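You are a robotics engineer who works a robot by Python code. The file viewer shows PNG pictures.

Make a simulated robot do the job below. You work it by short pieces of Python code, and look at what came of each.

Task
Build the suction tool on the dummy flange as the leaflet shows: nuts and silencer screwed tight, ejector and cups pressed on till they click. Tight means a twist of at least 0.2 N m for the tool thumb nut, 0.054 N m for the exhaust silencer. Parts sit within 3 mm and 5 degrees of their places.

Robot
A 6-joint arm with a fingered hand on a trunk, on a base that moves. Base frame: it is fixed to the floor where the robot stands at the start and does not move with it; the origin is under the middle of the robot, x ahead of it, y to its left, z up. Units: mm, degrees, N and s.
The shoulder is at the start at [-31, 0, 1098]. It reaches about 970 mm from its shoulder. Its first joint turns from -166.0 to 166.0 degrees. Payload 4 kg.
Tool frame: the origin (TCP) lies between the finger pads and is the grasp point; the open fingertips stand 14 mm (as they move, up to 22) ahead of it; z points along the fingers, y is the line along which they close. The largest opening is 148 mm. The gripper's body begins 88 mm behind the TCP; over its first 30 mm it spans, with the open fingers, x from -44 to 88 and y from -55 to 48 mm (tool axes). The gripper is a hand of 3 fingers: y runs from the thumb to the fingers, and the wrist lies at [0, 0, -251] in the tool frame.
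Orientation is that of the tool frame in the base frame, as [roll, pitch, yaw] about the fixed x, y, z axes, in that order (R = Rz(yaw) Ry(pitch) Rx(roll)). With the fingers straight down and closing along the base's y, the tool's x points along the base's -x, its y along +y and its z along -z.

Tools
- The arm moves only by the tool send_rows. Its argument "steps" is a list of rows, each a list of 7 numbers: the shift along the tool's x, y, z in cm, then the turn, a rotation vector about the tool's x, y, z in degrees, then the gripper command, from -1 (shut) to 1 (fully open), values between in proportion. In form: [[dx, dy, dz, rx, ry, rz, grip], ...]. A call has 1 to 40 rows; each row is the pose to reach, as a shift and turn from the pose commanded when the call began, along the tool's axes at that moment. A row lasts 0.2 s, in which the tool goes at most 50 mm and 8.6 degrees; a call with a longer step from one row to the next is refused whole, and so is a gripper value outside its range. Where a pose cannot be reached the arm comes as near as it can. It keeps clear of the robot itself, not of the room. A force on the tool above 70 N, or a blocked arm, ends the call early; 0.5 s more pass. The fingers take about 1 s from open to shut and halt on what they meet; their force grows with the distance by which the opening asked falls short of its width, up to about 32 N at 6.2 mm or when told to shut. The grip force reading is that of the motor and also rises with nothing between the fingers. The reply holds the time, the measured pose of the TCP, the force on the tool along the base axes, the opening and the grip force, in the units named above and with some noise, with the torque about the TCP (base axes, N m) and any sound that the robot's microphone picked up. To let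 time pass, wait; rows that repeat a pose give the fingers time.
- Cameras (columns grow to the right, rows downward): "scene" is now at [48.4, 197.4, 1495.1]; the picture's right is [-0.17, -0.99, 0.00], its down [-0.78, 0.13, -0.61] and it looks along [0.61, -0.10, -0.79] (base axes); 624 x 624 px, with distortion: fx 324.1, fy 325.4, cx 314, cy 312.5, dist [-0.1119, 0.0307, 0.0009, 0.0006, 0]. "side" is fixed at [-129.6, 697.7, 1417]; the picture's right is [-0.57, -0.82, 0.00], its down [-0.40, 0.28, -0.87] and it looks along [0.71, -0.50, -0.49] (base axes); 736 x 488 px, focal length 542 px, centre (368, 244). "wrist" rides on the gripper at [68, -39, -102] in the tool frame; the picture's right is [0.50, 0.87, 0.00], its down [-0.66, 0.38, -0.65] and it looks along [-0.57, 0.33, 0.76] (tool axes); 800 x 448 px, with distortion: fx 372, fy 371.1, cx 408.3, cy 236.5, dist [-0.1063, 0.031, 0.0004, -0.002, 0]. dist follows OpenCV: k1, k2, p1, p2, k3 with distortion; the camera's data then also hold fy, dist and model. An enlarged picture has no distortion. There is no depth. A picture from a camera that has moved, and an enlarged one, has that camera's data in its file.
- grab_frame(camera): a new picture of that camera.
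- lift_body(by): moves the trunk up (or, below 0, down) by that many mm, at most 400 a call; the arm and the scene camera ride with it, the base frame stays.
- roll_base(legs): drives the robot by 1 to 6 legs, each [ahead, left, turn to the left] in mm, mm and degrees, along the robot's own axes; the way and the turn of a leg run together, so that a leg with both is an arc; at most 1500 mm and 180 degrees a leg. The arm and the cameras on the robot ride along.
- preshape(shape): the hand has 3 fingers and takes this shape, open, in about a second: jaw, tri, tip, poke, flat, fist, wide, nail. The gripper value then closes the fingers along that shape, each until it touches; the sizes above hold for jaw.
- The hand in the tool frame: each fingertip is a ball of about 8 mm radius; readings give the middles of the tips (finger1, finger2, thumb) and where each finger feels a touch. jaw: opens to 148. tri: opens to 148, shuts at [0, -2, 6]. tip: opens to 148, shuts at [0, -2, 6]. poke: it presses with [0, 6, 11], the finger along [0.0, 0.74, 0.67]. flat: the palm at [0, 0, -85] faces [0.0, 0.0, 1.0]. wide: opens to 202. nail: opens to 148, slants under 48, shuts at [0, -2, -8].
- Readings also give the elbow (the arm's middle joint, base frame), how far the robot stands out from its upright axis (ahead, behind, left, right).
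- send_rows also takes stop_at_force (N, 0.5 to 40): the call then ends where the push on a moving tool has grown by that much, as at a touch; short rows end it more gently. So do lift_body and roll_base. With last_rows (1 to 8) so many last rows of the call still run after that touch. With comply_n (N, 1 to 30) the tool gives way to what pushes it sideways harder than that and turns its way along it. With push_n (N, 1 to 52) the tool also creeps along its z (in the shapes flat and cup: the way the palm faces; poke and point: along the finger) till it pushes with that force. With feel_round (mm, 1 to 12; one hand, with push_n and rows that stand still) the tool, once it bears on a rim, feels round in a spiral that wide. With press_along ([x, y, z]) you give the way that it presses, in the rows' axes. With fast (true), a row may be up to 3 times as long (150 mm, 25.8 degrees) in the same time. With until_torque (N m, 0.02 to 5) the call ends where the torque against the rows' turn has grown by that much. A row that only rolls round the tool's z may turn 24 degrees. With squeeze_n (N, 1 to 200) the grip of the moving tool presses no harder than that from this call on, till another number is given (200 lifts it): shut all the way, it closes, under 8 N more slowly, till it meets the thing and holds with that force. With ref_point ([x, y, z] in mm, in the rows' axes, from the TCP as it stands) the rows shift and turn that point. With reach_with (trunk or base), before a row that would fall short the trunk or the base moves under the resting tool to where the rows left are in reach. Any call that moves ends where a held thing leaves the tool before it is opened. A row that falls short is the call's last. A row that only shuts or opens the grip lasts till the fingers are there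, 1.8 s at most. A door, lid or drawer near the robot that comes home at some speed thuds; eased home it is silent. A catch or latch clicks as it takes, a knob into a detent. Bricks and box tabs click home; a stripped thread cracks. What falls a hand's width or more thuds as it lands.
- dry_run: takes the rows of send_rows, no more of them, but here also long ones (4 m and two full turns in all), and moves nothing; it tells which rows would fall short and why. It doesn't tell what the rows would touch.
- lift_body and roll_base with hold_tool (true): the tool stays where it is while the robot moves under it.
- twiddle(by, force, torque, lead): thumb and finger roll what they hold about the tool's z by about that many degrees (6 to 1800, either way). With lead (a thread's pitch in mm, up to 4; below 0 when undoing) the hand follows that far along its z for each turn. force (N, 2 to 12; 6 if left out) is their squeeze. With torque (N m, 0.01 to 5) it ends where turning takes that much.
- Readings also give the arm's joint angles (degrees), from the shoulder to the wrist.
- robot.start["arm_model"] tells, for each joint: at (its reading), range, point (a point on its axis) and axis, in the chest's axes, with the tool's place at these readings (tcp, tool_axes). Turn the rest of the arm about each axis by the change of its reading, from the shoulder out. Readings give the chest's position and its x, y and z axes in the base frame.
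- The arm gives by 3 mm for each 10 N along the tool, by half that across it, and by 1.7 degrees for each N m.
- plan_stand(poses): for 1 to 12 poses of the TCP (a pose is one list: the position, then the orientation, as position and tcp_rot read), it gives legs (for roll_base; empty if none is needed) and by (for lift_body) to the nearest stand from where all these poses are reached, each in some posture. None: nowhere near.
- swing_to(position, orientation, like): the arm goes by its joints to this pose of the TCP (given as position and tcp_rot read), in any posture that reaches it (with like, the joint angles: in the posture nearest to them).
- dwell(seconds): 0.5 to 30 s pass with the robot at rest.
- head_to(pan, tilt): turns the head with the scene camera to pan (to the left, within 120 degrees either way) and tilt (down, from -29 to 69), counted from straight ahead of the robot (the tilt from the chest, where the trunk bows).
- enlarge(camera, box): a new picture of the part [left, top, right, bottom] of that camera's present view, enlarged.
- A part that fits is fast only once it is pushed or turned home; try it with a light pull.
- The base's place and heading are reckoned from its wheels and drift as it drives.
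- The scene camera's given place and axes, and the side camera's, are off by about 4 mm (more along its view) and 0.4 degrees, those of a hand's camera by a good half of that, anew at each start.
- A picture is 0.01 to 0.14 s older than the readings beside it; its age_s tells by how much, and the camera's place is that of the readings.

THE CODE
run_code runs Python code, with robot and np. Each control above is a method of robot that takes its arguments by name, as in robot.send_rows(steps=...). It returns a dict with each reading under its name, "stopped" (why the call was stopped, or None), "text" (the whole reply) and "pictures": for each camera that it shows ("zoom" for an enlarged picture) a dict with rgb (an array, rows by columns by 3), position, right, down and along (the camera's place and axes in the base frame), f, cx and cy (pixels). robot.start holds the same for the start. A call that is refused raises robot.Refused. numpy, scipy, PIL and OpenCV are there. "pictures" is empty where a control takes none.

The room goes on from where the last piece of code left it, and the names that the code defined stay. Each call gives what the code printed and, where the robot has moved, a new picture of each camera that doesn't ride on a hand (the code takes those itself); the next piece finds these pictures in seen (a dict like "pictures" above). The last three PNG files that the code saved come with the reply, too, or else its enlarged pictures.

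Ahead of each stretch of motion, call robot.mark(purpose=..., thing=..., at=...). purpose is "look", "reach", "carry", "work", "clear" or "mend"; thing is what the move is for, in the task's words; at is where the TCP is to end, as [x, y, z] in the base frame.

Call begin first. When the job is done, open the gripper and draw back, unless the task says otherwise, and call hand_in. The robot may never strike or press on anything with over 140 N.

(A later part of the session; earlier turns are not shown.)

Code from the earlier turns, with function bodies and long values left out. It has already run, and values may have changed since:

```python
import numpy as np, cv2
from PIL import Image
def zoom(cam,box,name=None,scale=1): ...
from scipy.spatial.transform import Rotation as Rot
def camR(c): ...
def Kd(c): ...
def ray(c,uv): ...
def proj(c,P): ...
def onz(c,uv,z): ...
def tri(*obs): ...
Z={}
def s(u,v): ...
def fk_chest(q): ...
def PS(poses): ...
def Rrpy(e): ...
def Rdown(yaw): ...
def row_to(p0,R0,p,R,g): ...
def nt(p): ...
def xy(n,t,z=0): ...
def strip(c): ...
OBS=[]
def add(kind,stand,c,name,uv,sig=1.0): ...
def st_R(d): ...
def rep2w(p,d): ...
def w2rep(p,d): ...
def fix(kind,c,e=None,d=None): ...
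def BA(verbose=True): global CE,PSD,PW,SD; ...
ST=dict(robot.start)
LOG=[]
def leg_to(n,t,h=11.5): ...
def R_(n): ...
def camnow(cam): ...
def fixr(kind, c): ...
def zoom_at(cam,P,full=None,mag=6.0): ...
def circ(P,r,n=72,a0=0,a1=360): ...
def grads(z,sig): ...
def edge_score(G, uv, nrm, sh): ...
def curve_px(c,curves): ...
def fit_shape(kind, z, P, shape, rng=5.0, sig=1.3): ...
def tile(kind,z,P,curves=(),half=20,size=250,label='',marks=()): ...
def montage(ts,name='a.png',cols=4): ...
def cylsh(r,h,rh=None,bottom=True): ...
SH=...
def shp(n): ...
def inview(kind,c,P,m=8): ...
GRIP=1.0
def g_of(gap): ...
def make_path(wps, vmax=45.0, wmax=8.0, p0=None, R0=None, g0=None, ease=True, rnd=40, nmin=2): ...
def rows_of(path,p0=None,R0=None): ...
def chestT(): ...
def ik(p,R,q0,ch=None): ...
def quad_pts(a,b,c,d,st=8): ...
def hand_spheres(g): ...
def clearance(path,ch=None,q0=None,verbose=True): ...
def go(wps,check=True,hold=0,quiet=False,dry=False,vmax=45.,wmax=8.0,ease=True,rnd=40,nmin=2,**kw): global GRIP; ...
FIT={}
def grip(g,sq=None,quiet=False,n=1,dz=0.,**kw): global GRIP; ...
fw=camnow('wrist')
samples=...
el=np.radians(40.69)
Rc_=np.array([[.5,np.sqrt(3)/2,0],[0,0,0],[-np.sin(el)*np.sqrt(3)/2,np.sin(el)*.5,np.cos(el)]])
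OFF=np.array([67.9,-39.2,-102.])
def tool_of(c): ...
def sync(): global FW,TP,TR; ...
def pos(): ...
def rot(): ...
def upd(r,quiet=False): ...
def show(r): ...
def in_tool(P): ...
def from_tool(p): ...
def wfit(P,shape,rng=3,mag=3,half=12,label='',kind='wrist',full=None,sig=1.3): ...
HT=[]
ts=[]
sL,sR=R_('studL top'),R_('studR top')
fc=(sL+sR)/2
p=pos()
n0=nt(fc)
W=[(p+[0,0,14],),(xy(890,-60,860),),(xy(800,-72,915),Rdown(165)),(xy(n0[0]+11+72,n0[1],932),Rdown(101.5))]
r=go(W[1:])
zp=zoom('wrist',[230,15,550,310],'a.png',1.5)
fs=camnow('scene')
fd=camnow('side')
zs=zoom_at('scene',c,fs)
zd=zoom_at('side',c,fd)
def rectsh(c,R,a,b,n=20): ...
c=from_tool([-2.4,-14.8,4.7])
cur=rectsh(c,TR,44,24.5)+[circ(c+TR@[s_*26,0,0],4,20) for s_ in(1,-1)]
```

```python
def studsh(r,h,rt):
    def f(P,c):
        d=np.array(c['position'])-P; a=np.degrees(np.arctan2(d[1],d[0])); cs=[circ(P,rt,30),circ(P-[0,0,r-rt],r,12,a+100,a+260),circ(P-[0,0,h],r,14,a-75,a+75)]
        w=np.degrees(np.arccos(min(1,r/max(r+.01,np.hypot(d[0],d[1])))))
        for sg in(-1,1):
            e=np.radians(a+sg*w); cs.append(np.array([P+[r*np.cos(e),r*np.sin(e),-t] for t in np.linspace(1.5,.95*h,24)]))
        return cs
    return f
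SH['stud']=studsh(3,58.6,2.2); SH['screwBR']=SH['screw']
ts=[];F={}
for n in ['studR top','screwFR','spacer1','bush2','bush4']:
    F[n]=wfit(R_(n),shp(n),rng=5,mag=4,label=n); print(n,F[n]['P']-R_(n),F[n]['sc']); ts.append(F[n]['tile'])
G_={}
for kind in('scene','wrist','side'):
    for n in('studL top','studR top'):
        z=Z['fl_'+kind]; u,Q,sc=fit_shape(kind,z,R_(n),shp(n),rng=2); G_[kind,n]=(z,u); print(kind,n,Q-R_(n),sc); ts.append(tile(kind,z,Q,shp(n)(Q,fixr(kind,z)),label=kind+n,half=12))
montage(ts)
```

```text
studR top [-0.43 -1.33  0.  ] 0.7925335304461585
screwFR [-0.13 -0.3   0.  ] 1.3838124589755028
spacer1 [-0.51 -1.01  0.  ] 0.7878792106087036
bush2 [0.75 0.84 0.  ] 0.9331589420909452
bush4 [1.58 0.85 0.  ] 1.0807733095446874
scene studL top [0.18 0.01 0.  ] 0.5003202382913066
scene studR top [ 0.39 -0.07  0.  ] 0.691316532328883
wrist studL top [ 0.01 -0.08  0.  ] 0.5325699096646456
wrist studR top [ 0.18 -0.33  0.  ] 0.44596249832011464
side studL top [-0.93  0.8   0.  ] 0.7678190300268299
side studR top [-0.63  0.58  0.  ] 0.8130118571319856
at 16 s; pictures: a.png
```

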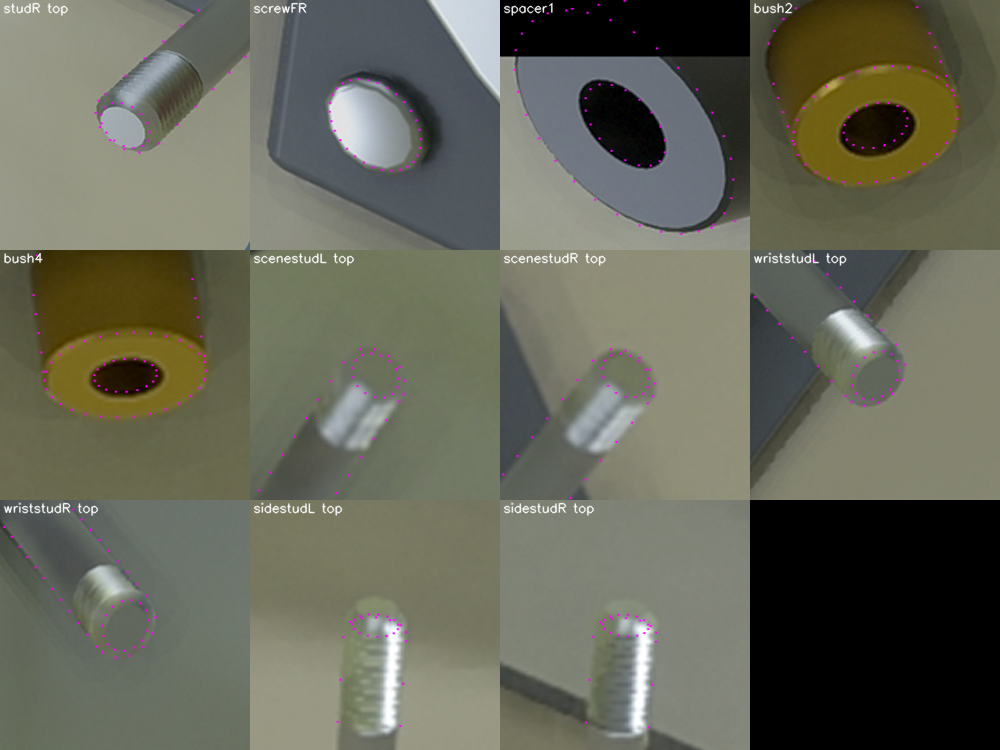

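```python
def toff(kind,z,u,P,d,half=12,size=250):
    c=fixr(kind,z); mmpx=((np.array(P)-c['position'])@camR(c)[2])/c['f']; return np.array(u)+np.array(d)*(2*half/size)/mmpx
OBS[:]=[o for o in OBS if o[3] not in('studL top','studR top')]
for (kind,n),d in {('scene','studL top'):(2,-4),('scene','studR top'):(2,-3),('wrist','studL top'):(3,3),('wrist','studR top'):(2,2),('side','studL top'):(0,-19),('side','studR top'):(1,-17)}.items():
    z,u=G_[kind,n]; add(kind,1,z,n,toff(kind,z,u,R_(n),d),0.7)
f=F['studR top']; add('wrist',1,f['z'],'studR top',toff('wrist',f['z'],f['u'],f['P'],(-3,3)),1)
for n in ['screwFR','spacer1','bush2','bush4']: add('wrist',1,F[n]['z'],n,F[n]['u'],1.0)
BA()
sL,sR=R_('studL top'),R_('studR top'); fc=(sL+sR)/2; print(sL,sR,nt(fc),np.linalg.norm(sL-sR),PSD['studL top'],R_('studL base'))
HT=[];ts=[]
for h in ([24.1,-14.7,4.65],[-29,-14.8,4.65]):
    f=wfit(from_tool(h),SH['plate h']); HT.append(in_tool(f['P'])); print(HT[-1])
print(np.linalg.norm(HT[0]-HT[1]))
c=(from_tool(HT[0])+from_tool(HT[1]))/2; cur=rectsh(c,TR,44,24.5)+[circ(from_tool(h),4,20) for h in HT]+[x for x in rectsh(c-[0,0,10],TR,44,24.5)]
montage([tile('scene',zs,c,cur,half=60,size=600),tile('side',zd,c,cur,half=60,size=600),tile('wrist',zp,c,cur,half=60,size=600)],'b.png',cols=3)
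```

```text
rms mm 0.348694217185021
scene [-0.68 -0.32  0.5  -0.33 -0.07 -0.18] +- [0.74 0.91 1.08 0.04 0.05 0.06]
side [-0.37  2.59  0.18  0.14  0.17 -0.04] +- [1.32 1.17 1.24 0.04 0.06 0.04]
wrist [-1.07 -0.52 -1.02  0.3  -0.09 -0.03] +- [0.24 0.66 0.84 0.03 0.03 0.07]
stands {0: array([0., 0., 0.]), 1: array([ 1.67, -2.36, -0.13])}
  worst scene 0 T capleaf FL [2.13 0.41]
  worst scene 0 or2 [ 0.9  -1.32]
  worst wrist 0 bush3 [1.18 0.4 ]
  worst wrist 1 bush3 [-1.02  0.62]
[562.7   64.05 884.47] [573.83  13.23 884.52] [564.56 -75.43 884.5 ] 52.0282211067455 [0.34 0.32 0.98] [562.69  64.06 824.21]
[ 24.15 -14.5    4.65]
[-28.34 -14.6    4.65]
52.492880581144554
at 16 s; pictures: b.png
```

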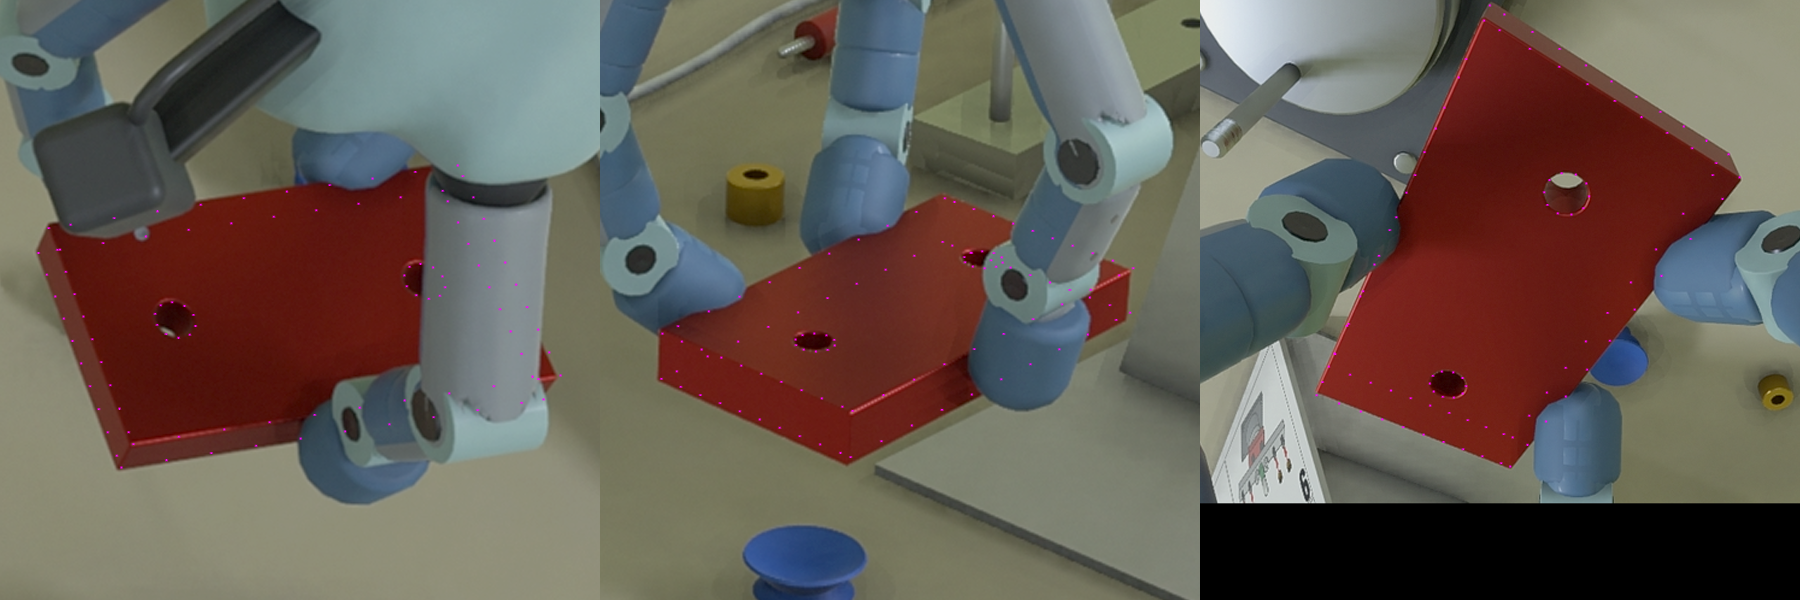

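```python
def wcam_tool():
    c=fixr('wrist',FW); return in_tool(c['position'])
def rescale(p,z):
    o=wcam_tool(); p=np.array(p); return o+(p-o)*(z-o[2])/(p[2]-o[2])
HT=[rescale(h,4.0) for h in HT]; hc=(HT[0]+HT[1])/2; d=HT[0]-HT[1]
def yaw_for(dt,dw):  # yaw that lays the tool-frame direction dt along the world direction dw
    return np.degrees(np.arctan2(dw[1],dw[0])+np.arctan2(dt[1],dt[0]))
Rp=Rdown(yaw_for(d,sL-sR)); print(hc,yaw_for(d,sL-sR))
tg=np.r_[fc[:2],884.5+4+10]-Rp@hc
r=go([(tg+[8,2,12],Rp),(tg,)],vmax=25,hold=1); print(tg,r['fingertips'])
ts=[];H2=[]
for h in HT:
    f=wfit(from_tool(h),SH['plate h']); H2.append(f['P']); ts.append(f['tile']); print(in_tool(f['P']))
print('err',H2[0]-sL,H2[1]-sR)
fs=camnow('scene');fd=camnow('side'); c=(H2[0]+H2[1])/2
cur=rectsh(c,TR,44,24.5)+[circ(h,4,20) for h in H2]+rectsh(c-[0,0,10],TR,44,24.5)+[circ(sL,2.2,12),circ(sR,2.2,12)]
montage([tile('scene',zoom_at('scene',c,fs),c,cur,half=60,size=600),tile('side',zoom_at('side',c,fd),c,cur,half=60,size=600),tile('wrist',zoom_at('wrist',c,FW,1.5),c,cur,half=60,size=600)],'b.png',cols=3)
```

```text
[ -1.67 -14.71   4.  ] 102.45320067101723
rows 6 ik err 0.0 q end [ 14.   6.   0. 141.   5.  25. -20.] {}
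t 17.8 TCP [581.79  42.2  901.19] rot [-179.95    0.1   102.07] F [0.1, 0.2, -1.3] M [0.0, -0.03, -0.01] gap 58.3 gF 13.9
   | touch: [[20.9, 12.2, 3.5], [-20.0, 12.5, 3.1], [-0.7, -38.7, 6.3]]
[582.27  43.44 902.5 ] [[20.5, 18.8, 3.1], [-19.9, 18.1, 3.4], [0.0, -42.4, 5.8]]
[ 24.32 -13.44   4.  ]
[-27.55 -13.6    4.  ]
err [ 0.85 -0.89 12.68] [ 0.43 -0.82 12.73]
at 18 s; pictures: scene, side, b.png
```

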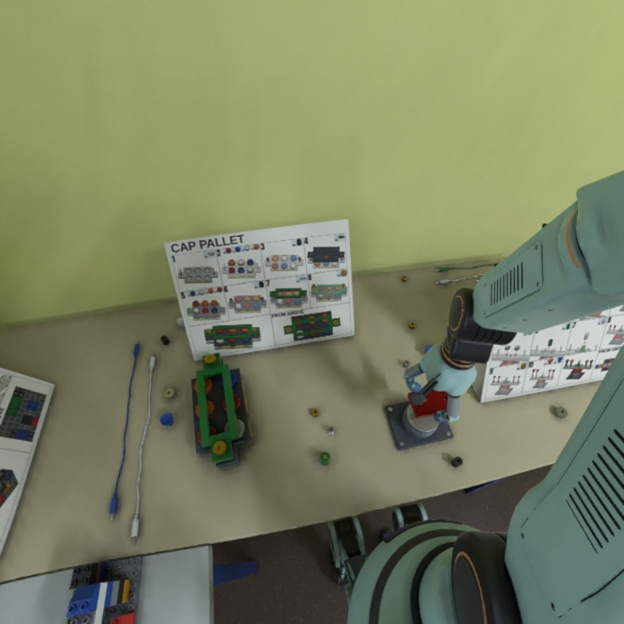

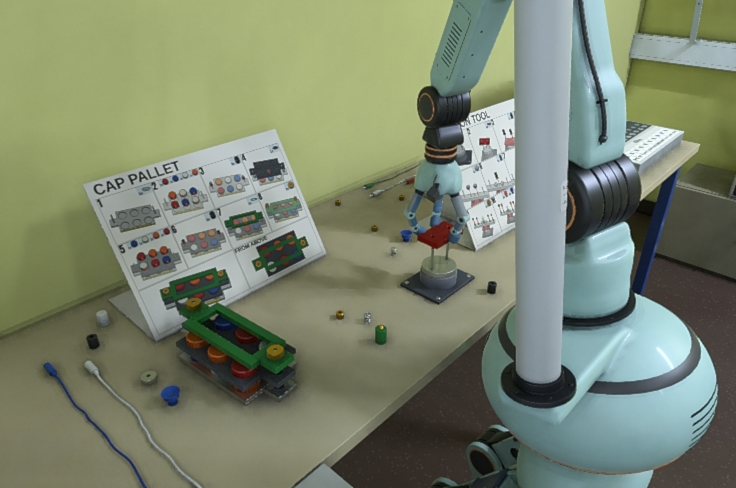

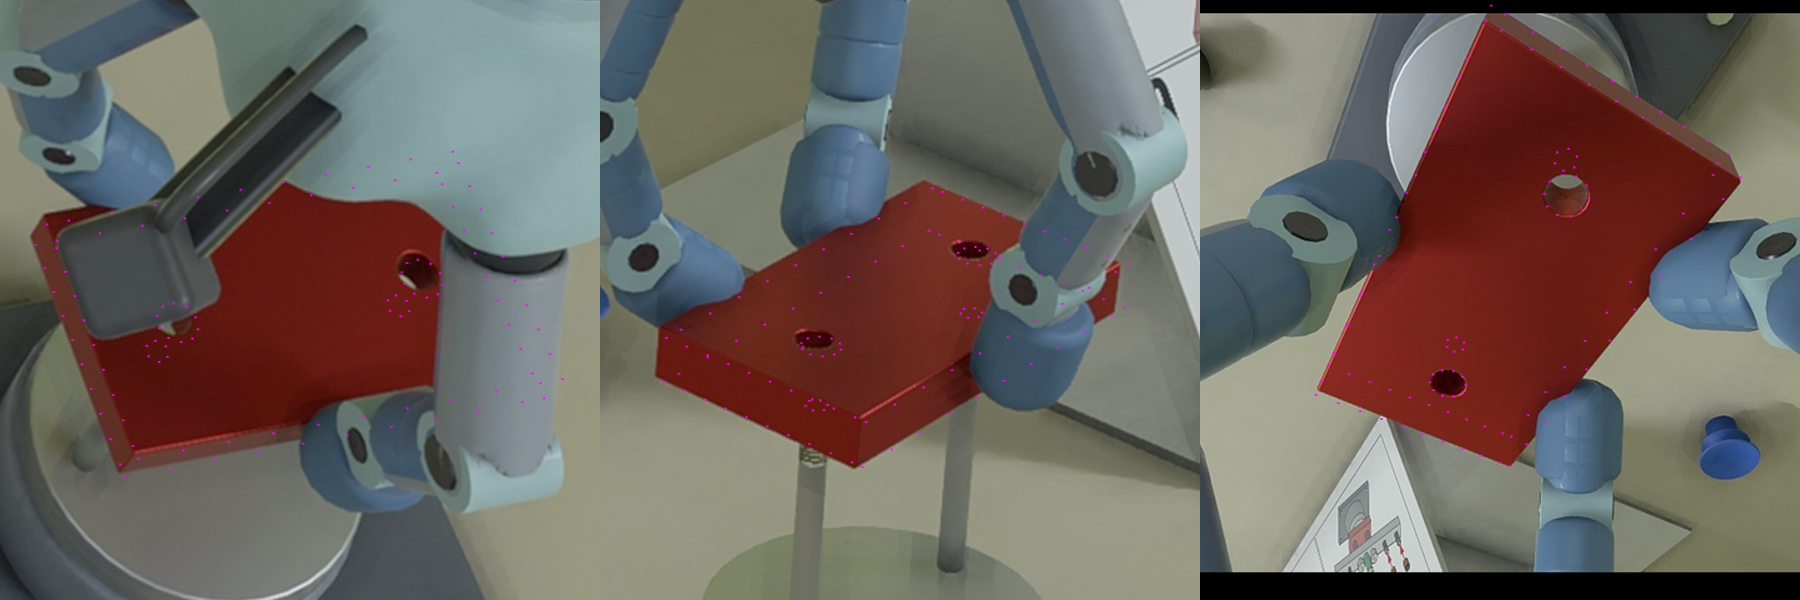

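```python
zs=zoom_at('scene',c,fs); zd=zoom_at('side',c,fd); ts=[]; OO={0:[],1:[]}
for i,h in enumerate(H2):
    for kind,z in(('side',zd),('scene',zs)):
        u,Q,sc=fit_shape(kind,z,h,SH['plate h'],rng=3); ts.append(tile(kind,z,Q,SH['plate h'](Q,fixr(kind,z)),half=10,label=kind+' h%d'%i)); print(kind,i,Q-h,sc)
        if not(kind=='scene' and i==0): OO[i].append((fixr(kind,z),u))
    f=wfit(h,SH['plate h']); OO[i].append((fixr('wrist',f['z']),f['u'])); print(tri(*OO[i]),h,[sL,sR][i])
for n in ['studL base','studR base']:
    P=R_(n); sh=lambda P,c:cylsh(3,25)(P+[0,0,25],c)[1:]
    u,Q,sc=fit_shape('side',zd,P,sh,rng=3); ts.append(tile('side',zd,Q+[0,0,10],sh(Q,fixr('side',zd)),half=20,label=n)); print(n,Q-P,(Q-P)@camR(zd)[0],sc)
for n in ['blue1','screwBL','screwFR','spacer1','bush2','spring2']:
    if inview('wrist',FW,R_(n)):
        f=wfit(R_(n),shp(n),mag=4,half=16,label=n); ts.append(f['tile']); print(n,f['P']-R_(n),f['sc'])
for n in ['screwFL','screwBL','spacer1']:
    f=wfit(R_(n),shp(n),mag=6,kind='scene',full=fs,label=n); print('scene',n,f['P']-R_(n),f['sc'])
montage(ts); print(ST['robot x, y, heading'],ST['chest position'],ST['position'],TP)
```

```text
side 0 [ 2.92 -0.91  0.  ] 1.1841828855091525
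scene 0 [1.16 0.93 0.  ] 0.6032789465964853
(array([563.23,  64.39, 899.29]), [0.61, 0.61]) [563.56  63.17 897.16] [562.7   64.05 884.47]
side 1 [ 2.77 -0.59  0.  ] 1.435092293107541
scene 1 [1.24 0.49 0.  ] 1.167510013541198
(array([574.13,  14.06, 899.24]), [0.42, 0.49, 0.67]) [574.25  12.41 897.25] [573.83  13.23 884.52]
studL base [-0.06 -0.05  0.  ] 0.07794877460084632 0.7031355857952858
studR base [0.12 0.04 0.  ] -0.10055934594990365 1.0088992238176981
blue1 [-2.29 -1.15  0.  ] 0.8987984677146047
screwBL [-1.31 -1.48  0.  ] 1.3287686948188346
screwFR [-2.04  1.28  0.  ] 0.09324456324270636
spacer1 [-0.81 -0.21  0.  ] 1.0118152389661927
bush2 [-2.54 -1.66  0.  ] 0.21707528050100375
spring2 [ 1.45 -2.66  0.  ] 0.23465016435661357
scene screwFL [-0.1   0.06  0.  ] 1.1168241964321548
scene screwBL [ 0.1  -0.07  0.  ] 1.3456977610572056
scene spacer1 [-0.21  0.21  0.  ] 1.1915286735707655
[301.8, 61.4, 11.5] [243.5, 49.9, 1103.3] [582.6, 42.3, 903.4] [581.79  42.2  901.19]
at 18 s; pictures: a.png
```

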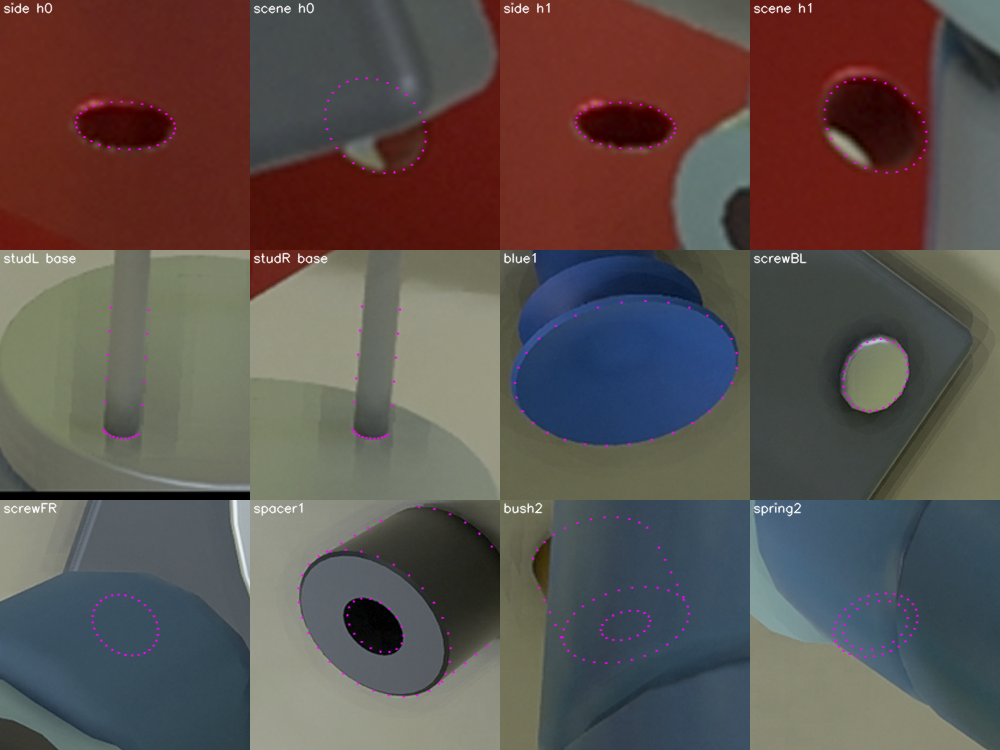

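```python
print(ST['tcp_rot'],Rot.from_matrix(TR).as_euler('xyz',degrees=True))
def rel(ds,g=None,quiet=False,dyaw=0.,**kw):
    # ds: list of base-frame shifts from the present commanded pose
    global GRIP
    g=GRIP if g is None else g; R0=rot()
    gs=g if np.iterable(g) else [g]*len(ds)
    rows=[[*map(float,R0.T@np.array(d,float)/10),0,0,float(-dyaw),float(gg)] for d,gg in zip(ds,gs)]
    r=robot.send_rows(steps=rows,**kw); GRIP=gs[-1]; return upd(r,quiet)
dx,dy=-0.4,-0.55
ds=[[dx,dy,-z] for z in list(np.arange(1.5,12,1.5))+list(np.arange(14,60,4.))+list(np.arange(60,68.5,1.2))]
print(len(ds))
r=rel(ds,stop_at_force=4); print(r['position'],r['fingertips'])
Image.fromarray(FW['rgb']).save('b.png')
```

```text
[-179.9, 0.0, 102.2] [-179.95    0.1   102.07]
27
t 20.3 TCP [581.2   41.47 887.56] rot [-179.9     0.1   102.17] F [-1.0, 0.2, 0.6] M [-0.02, 0.02, 0.0] gap 57.9 gF 15.0
   | touch: [[19.8, 13.2, 3.3], [-19.0, 13.0, 3.0], [0.5, -36.7, 5.8]]
   | stopped in row 10: the force on the tool changed by as much as was asked; the commanded pose now lies on the row's line, as far along as the tool got
[580.2, 42.3, 887.9] [[20.1, 18.1, 3.0], [-19.0, 17.6, 3.2], [0.2, -41.9, 5.9]]
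at 20 s; pictures: scene, side, b.png
```

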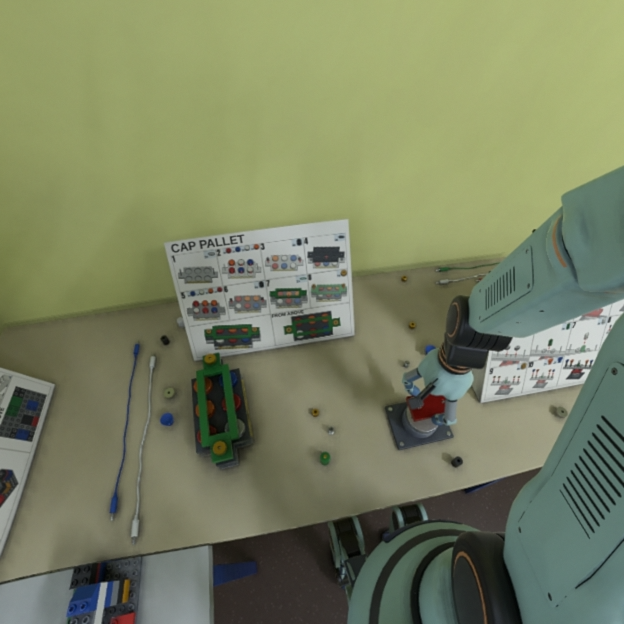

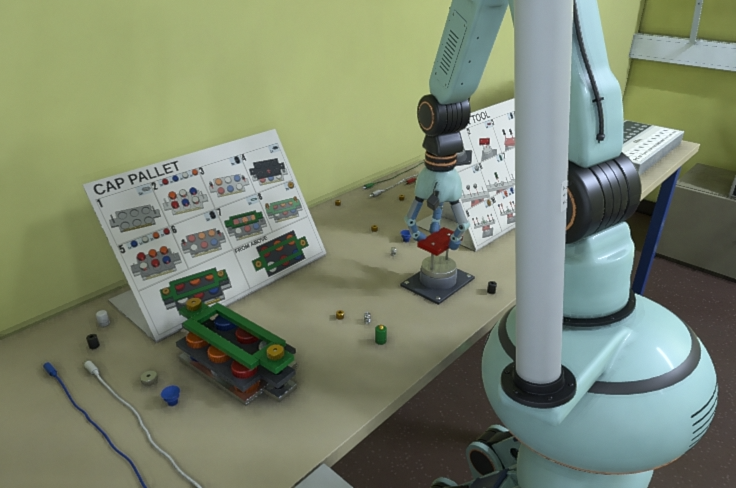

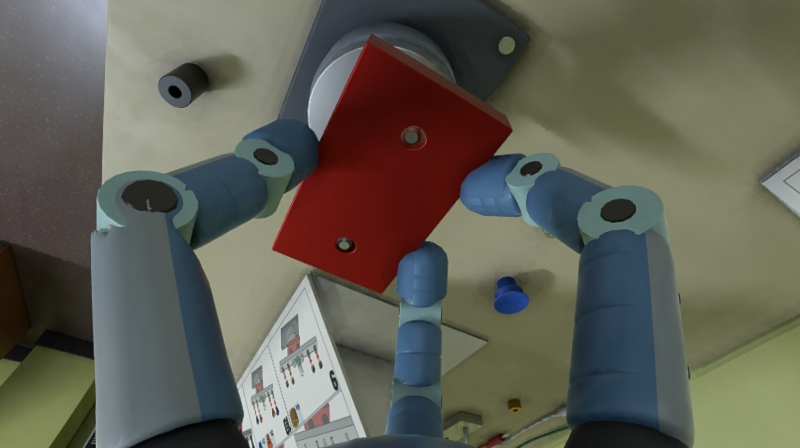

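```python
z0=zoom('wrist',[310,110,450,270],'a.png',1)
ds=[[0,0,-z] for z in list(np.arange(2,8,2))+list(np.arange(9,45,3.5))+list(np.arange(45.5,54,1.2))]
r=rel(ds,stop_at_force=9); print(r['position'],r['fingertips'])
Image.fromarray(FW['rgb']).save('b.png')
```

```text
t 21.5 TCP [581.56  41.36 887.34] rot [-179.88    0.1   102.17] F [-0.2, -0.5, 0.2] M [0.0, 0.06, 0.02] gap 58.6 gF 14.4
   | touch: [[19.0, 12.4, 3.3], [-19.0, 11.6, 3.2], [-0.6, -38.8, 5.6]]
   | stopped in row 4: the force on the tool changed by as much as was asked; the commanded pose now lies on the row's line, as far along as the tool got
[580.5, 42.2, 887.6] [[19.5, 19.0, 2.2], [-18.8, 17.5, 2.0], [0.2, -41.9, 5.9]]
at 22 s; pictures: scene, side, a.png, b.png
```

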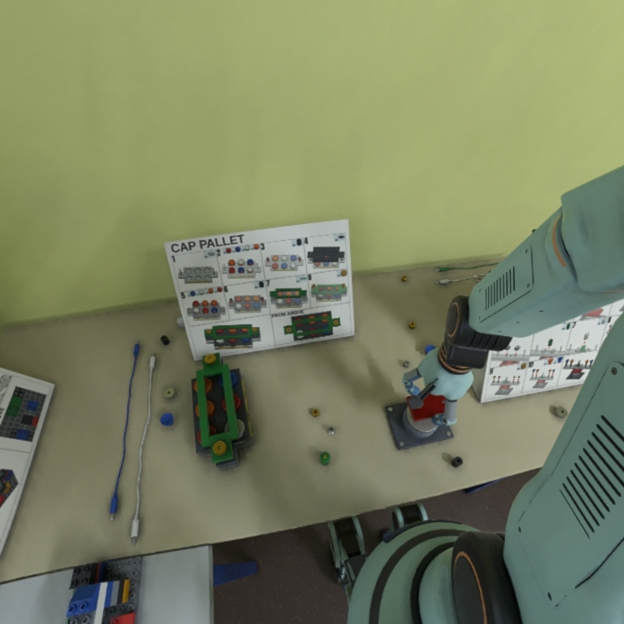

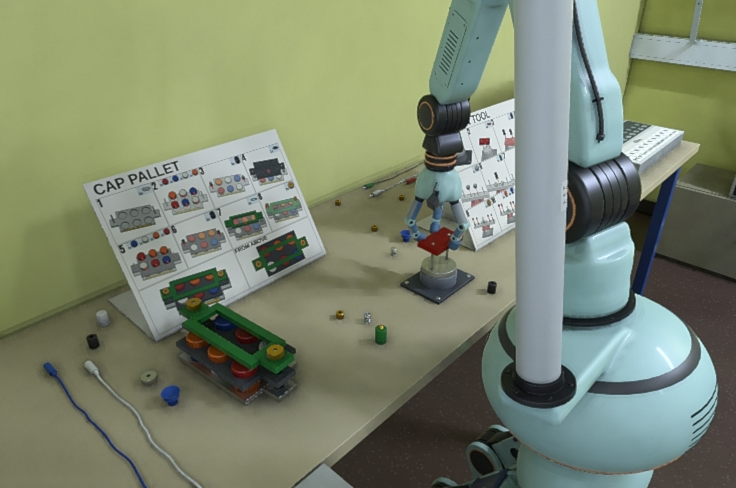

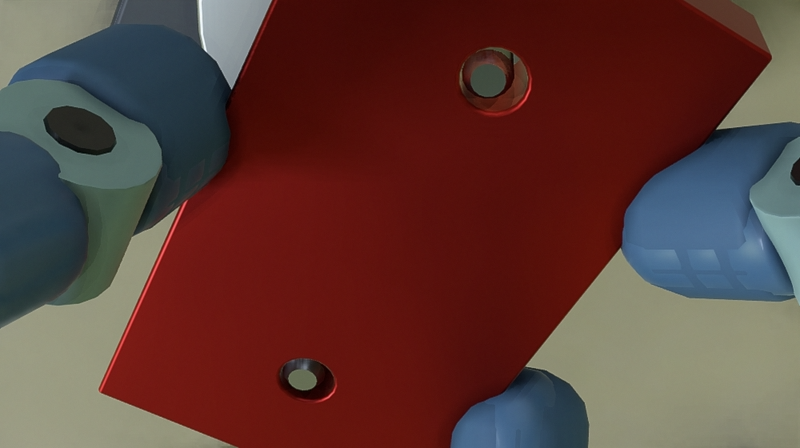

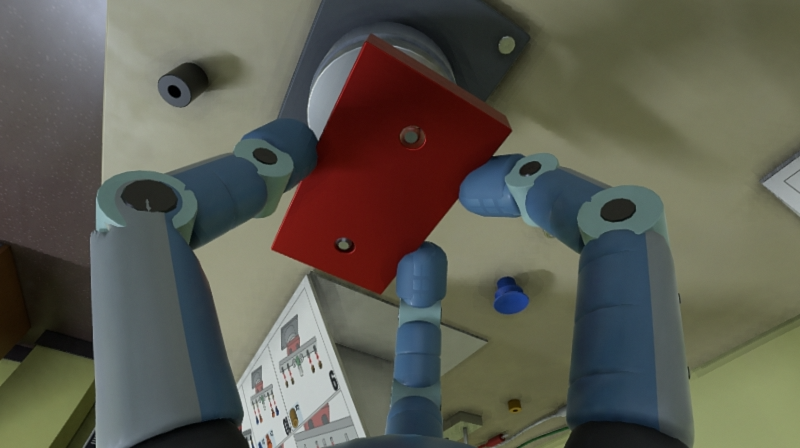

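```python
fs=camnow('scene');fd=camnow('side'); c=np.r_[fc[:2],884]
zs=zoom_at('scene',c,fs); zd=zoom_at('side',c,fd)
ts=[]
for P in (sL,sR):
    for kind,z in(('side',zd),('scene',zs),('wrist',zoom_at('wrist',P,FW,6))):
        ts.append(tile(kind,z,P,[],half=8,size=330,label=kind,marks=[P]))
montage(ts,cols=3)
Rq=Rdown(102.35); cur=rectsh(c,Rq,44,24.5)+rectsh(c-[0,0,10],Rq,44,24.5)
montage([tile('scene',zs,c,cur,half=55,size=800),tile('side',zd,c,cur,half=55,size=800)],'b.png',cols=2)
```

```text
at 22 s; pictures: a.png, b.png
```

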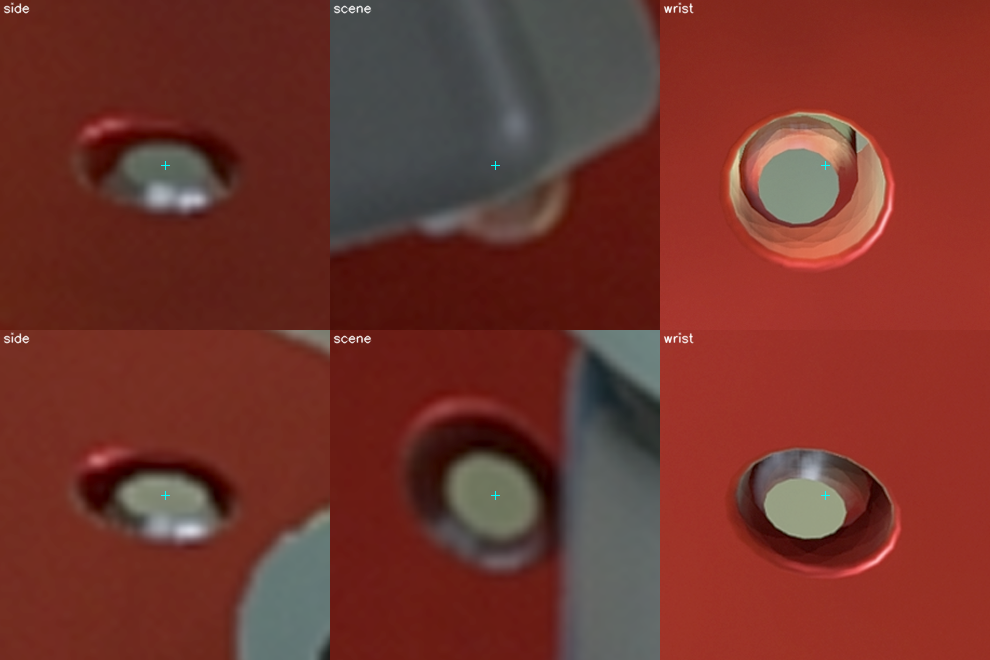

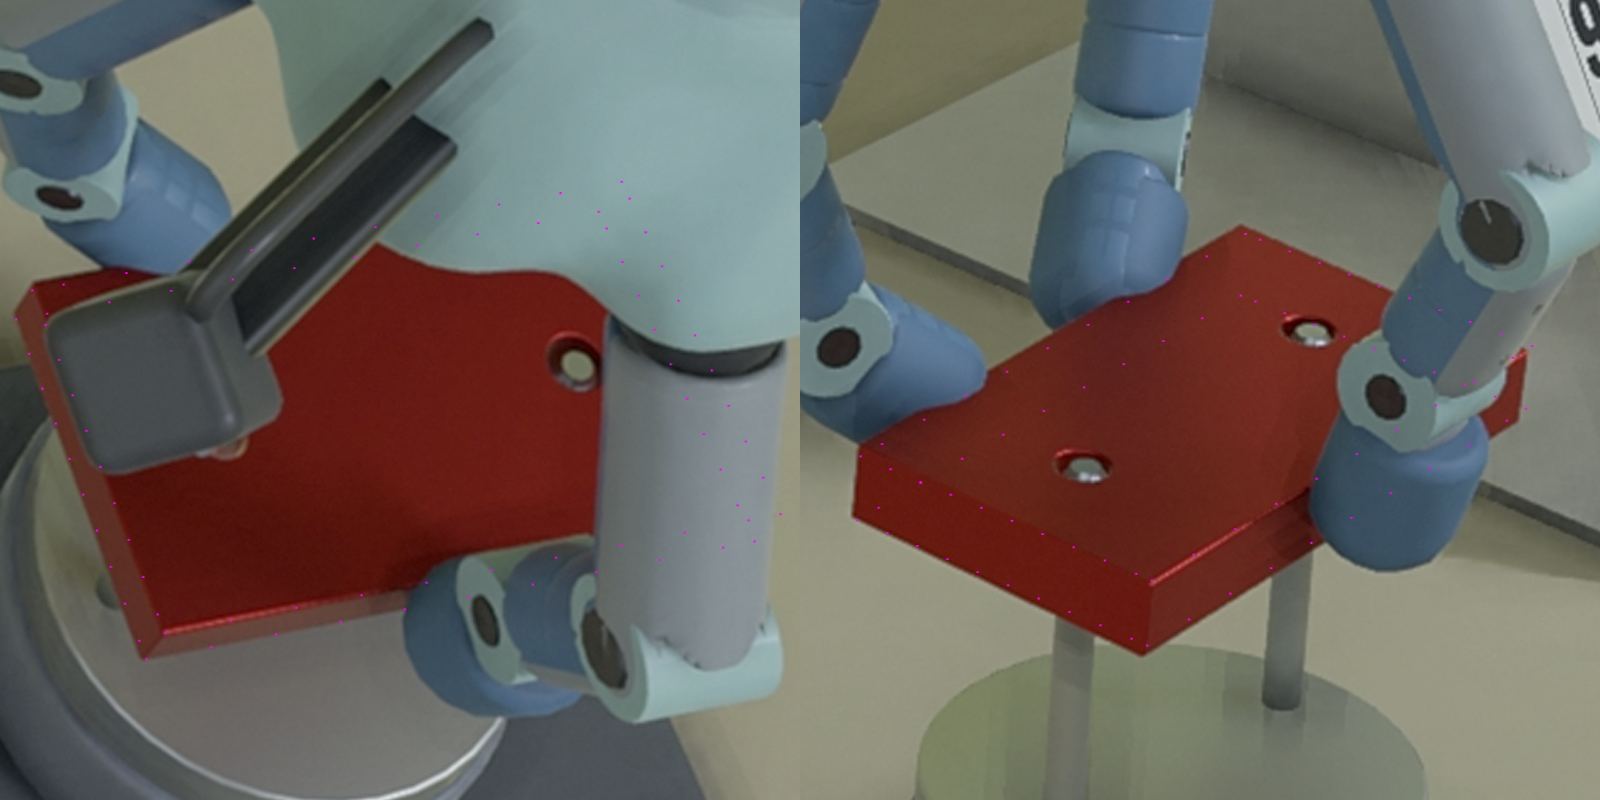

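```python
dx,dy=-0.7,-0.45
ds=[[dx,dy,0.5],[dx,dy,0.]]+[[dx,dy,-z] for z in list(np.arange(1.5,7,1.5))+list(np.arange(9,45,3.5))+list(np.arange(45.5,54,1.2))]
r=rel(ds,stop_at_force=6); print(r['position'],r['fingertips'])
Image.fromarray(FW['rgb']).save('b.png')
```

```text
t 23.1 TCP [581.25  41.41 887.06] rot [-179.93    0.09  102.18] F [-1.2, 0.7, -1.6] M [0.0, 0.01, -0.02] gap 58.2 gF 14.3
   | touch: [[18.7, 12.4, 2.6], [-19.4, 12.9, 2.9], [1.0, -36.9, 6.2]]
   | stopped in row 5: the force on the tool changed by as much as was asked; the commanded pose now lies on the row's line, as far along as the tool got
[580.3, 42.1, 887.4] [[19.5, 19.0, 2.2], [-18.8, 18.1, 2.6], [0.2, -41.9, 5.9]]
at 23 s; pictures: scene, side, b.png
```

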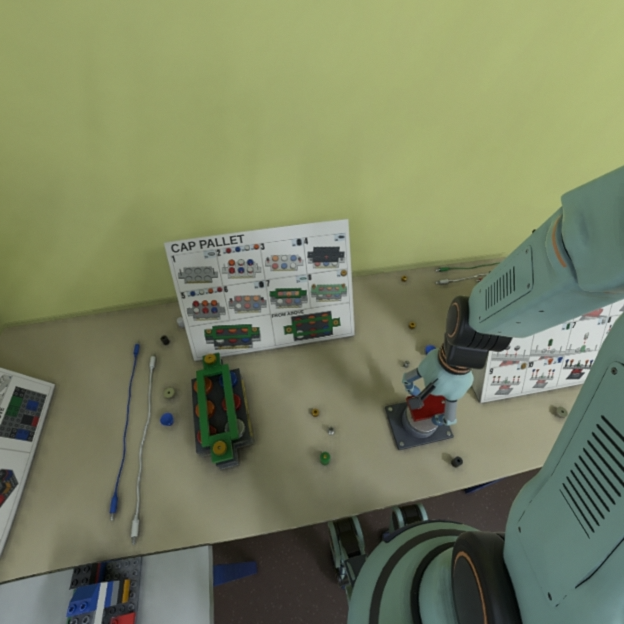

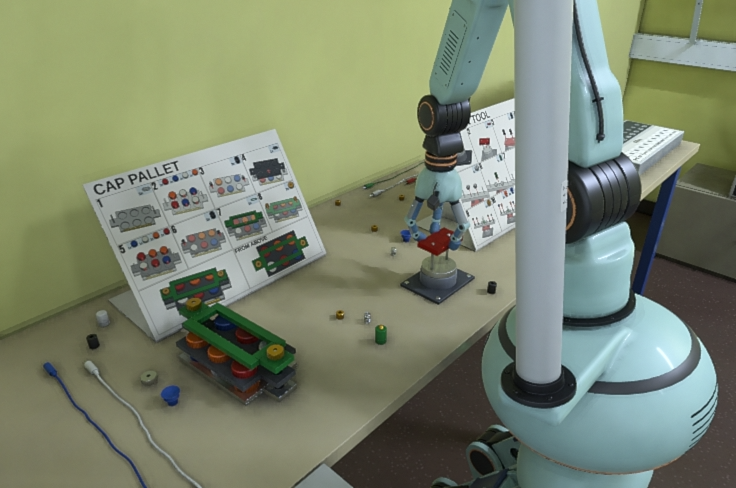

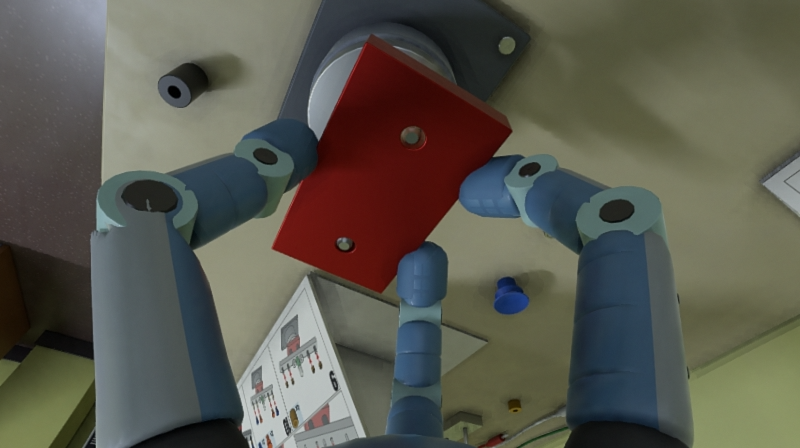

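```python
def look3(Ps,half=8,size=300,name='a.png',kinds=('side','scene','wrist'),marks=True,mag=6):
    fl={k:(FW if k=='wrist' else camnow(k)) for k in kinds}; ts=[]
    for P in Ps:
        for k in kinds:
            m=mag
            if k=='wrist':
                d=np.linalg.norm(fixr(k,FW)['position']-P); m=float(np.clip(448/(2.2*half/d*372),1,6))
            ts.append(tile(k,zoom_at(k,P,fl[k],m),P,[],half=half,size=size,label=k,marks=[P] if marks else []))
    montage(ts,name,cols=len(kinds))
look3([sL,sR],size=330)
print(LOG[-1])
```

```text
time_s: 23.1
position: [580.3, 42.1, 887.4]
tcp_rot: [-179.8, -0.1, 102.2]
ft_force: [-1.2, 0.7, -1.6]
moment: [0.0, 0.01, -0.02]
finger_gap: 58.2
finger_force: 14.3
shape: tip
fingertips: [[19.5, 19.0, 2.2], [-18.8, 18.1, 2.6], [0.2, -41.9, 5.9]]
touch: [[18.7, 12.4, 2.6], [-19.4, 12.9, 2.9], [1.0, -36.9, 6.2]]
joint angles: [14.5, 8.3, 0.0, 141.4, 5.9, 22.1, -20.4]
elbow: [417.0, 61.0, 1446.5]
joints allow a turn about the tool's z of: [190.0, -150.0]
trunk travel left (down, up): [-250.0, 67.0]
robot x, y, heading: [301.7, 61.4, 11.5]
stands out: [324.0, 293.0, 346.0, 260.0]
chest position: [243.5, 49.9, 1103.2]
chest axes: [[0.968, 0.1982, -0.1542], [-0.2005, 0.9797, 0.0], [0.1511, 0.0309, 0.988]]
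head pan, tilt: [-9.6, 52.1]
stopped in row 5: the force on the tool changed by as much as was asked; the commanded pose now lies on the row's line, as far along as the tool got
at 23 s; pictures: a.png
```

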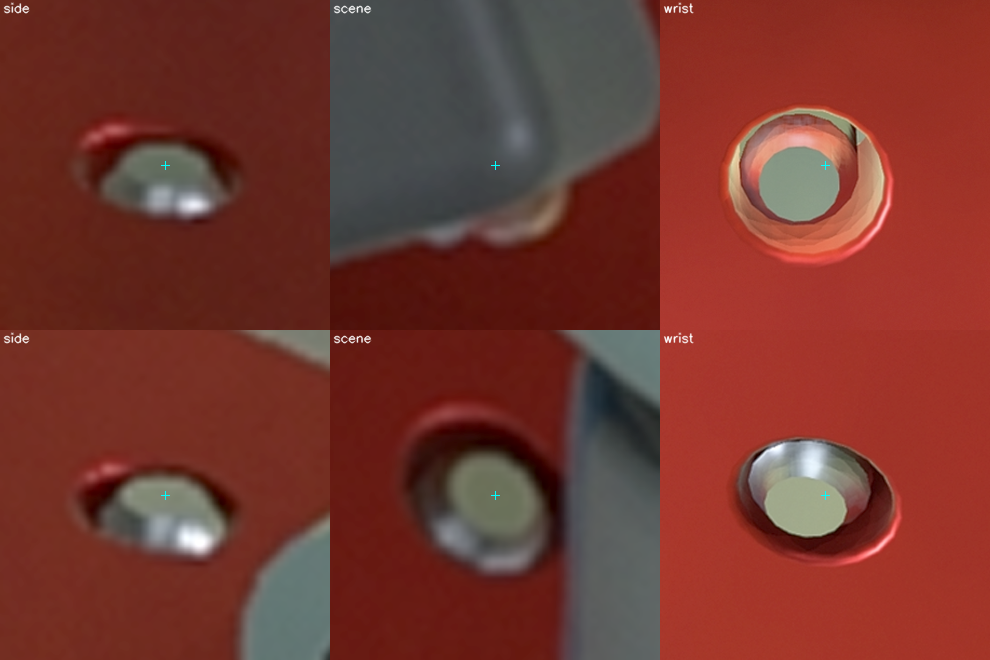

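```python
r=upd(robot.send_rows(steps=[[0,0,0,0,0,0,-1]]*3,push_n=7,feel_round=1.5)); print(r['position'],r['fingertips'])
Image.fromarray(FW['rgb']).save('b.png')
```

```text
t 44.8 TCP [579.72  43.25 839.87] rot [-177.46    0.42  102.24] F [-0.3, -1.2, -1.3] M [0.01, -0.03, 0.03] gap 57.4 gF 13.6
   | mean force: [-0.23, -0.22, 1.89]
   | touch: [[17.3, 12.0, 2.1], [-18.5, 13.1, 1.7], [-0.5, -36.9, 5.2]]
   | the tool went since the first touch: [-0.7, 1.0, -0.7]
[580.2, 43.5, 840.4] [[17.1, 17.9, 2.1], [-17.6, 17.5, 2.2], [0.2, -41.9, 5.9]]
at 45 s; pictures: scene, side, b.png
```

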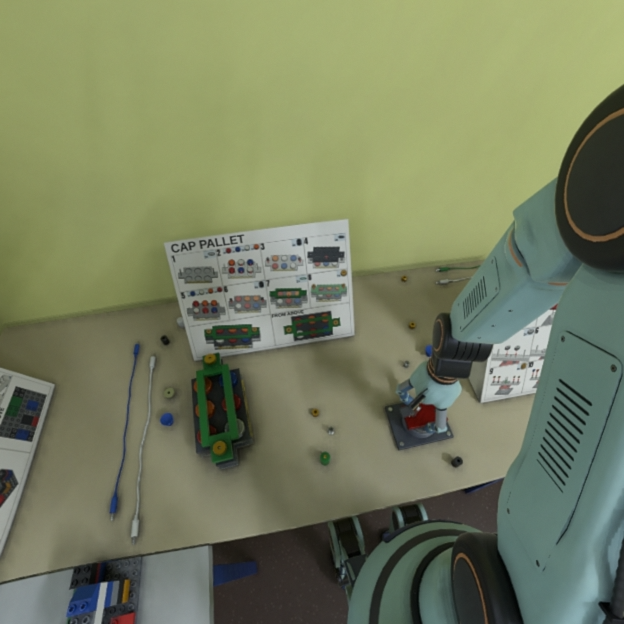

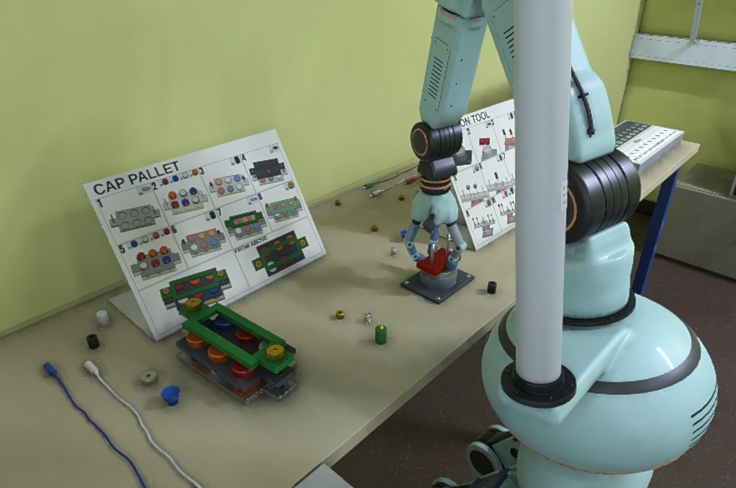

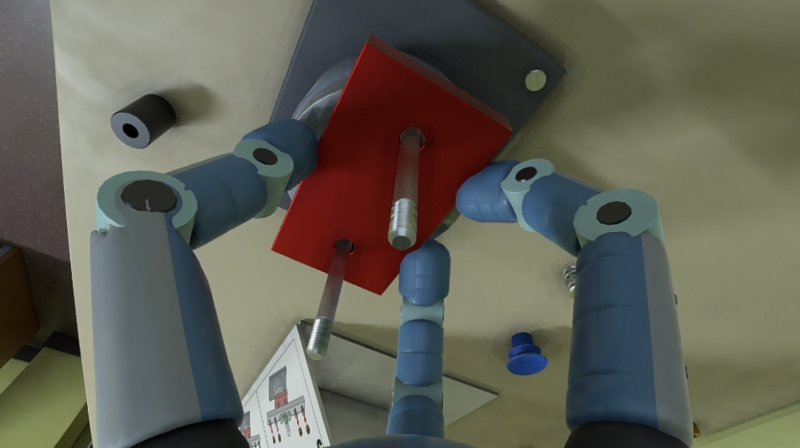

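```python
print(LOG[-1])
c=np.r_[fc[:2],834.2]; fs=camnow('scene');fd=camnow('side')
cur=rectsh(c,Rq,44,24.5,40)+rectsh(c-[0,0,10],Rq,44,24.5,40)
montage([tile('scene',zoom_at('scene',c,fs),c,cur,half=55,size=700),tile('side',zoom_at('side',c,fd),c,cur,half=55,size=700)],'b.png',cols=2)
print(robot.dry_run(steps=[[0,0,0,0,0,0,-1]])['text'])
print([from_tool(t) for t in ST['fingertips']])
```

```text
time_s: 44.8
position: [580.2, 43.5, 840.4]
tcp_rot: [-177.3, 0.3, 102.2]
ft_force: [-0.3, -1.2, -1.3]
mean force: [-0.23, -0.22, 1.89]
moment: [0.01, -0.03, 0.03]
finger_gap: 57.4
finger_force: 13.6
shape: tip
fingertips: [[17.1, 17.9, 2.1], [-17.6, 17.5, 2.2], [0.2, -41.9, 5.9]]
touch: [[17.3, 12.0, 2.1], [-18.5, 13.1, 1.7], [-0.5, -36.9, 5.2]]
joint angles: [13.2, 17.7, 0.0, 140.1, 3.8, 16.1, -17.4]
elbow: [474.9, 63.2, 1417.9]
joints allow a turn about the tool's z of: [190.0, -150.0]
the tool went since the first touch: [-0.7, 1.0, -0.7]
trunk travel left (down, up): [-250.0, 67.0]
robot x, y, heading: [301.7, 61.4, 11.5]
stands out: [332.0, 293.0, 346.0, 260.0]
chest position: [243.5, 49.8, 1103.2]
chest axes: [[0.968, 0.1981, -0.1542], [-0.2005, 0.9797, 0.0001], [0.1511, 0.0308, 0.988]]
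head pan, tilt: [-9.6, 52.1]
every row is in reach
fingertips at the last pose, as now bent (base frame): [[594.0, 64.0, 837.0], [601.0, 29.0, 837.0], [539.0, 34.0, 836.0]]
[array([593.48,  63.71, 836.85]), array([600.45,  29.71, 837.03]), array([538.52,  34.48, 835.83])]
at 45 s; pictures: scene, side, b.png
```

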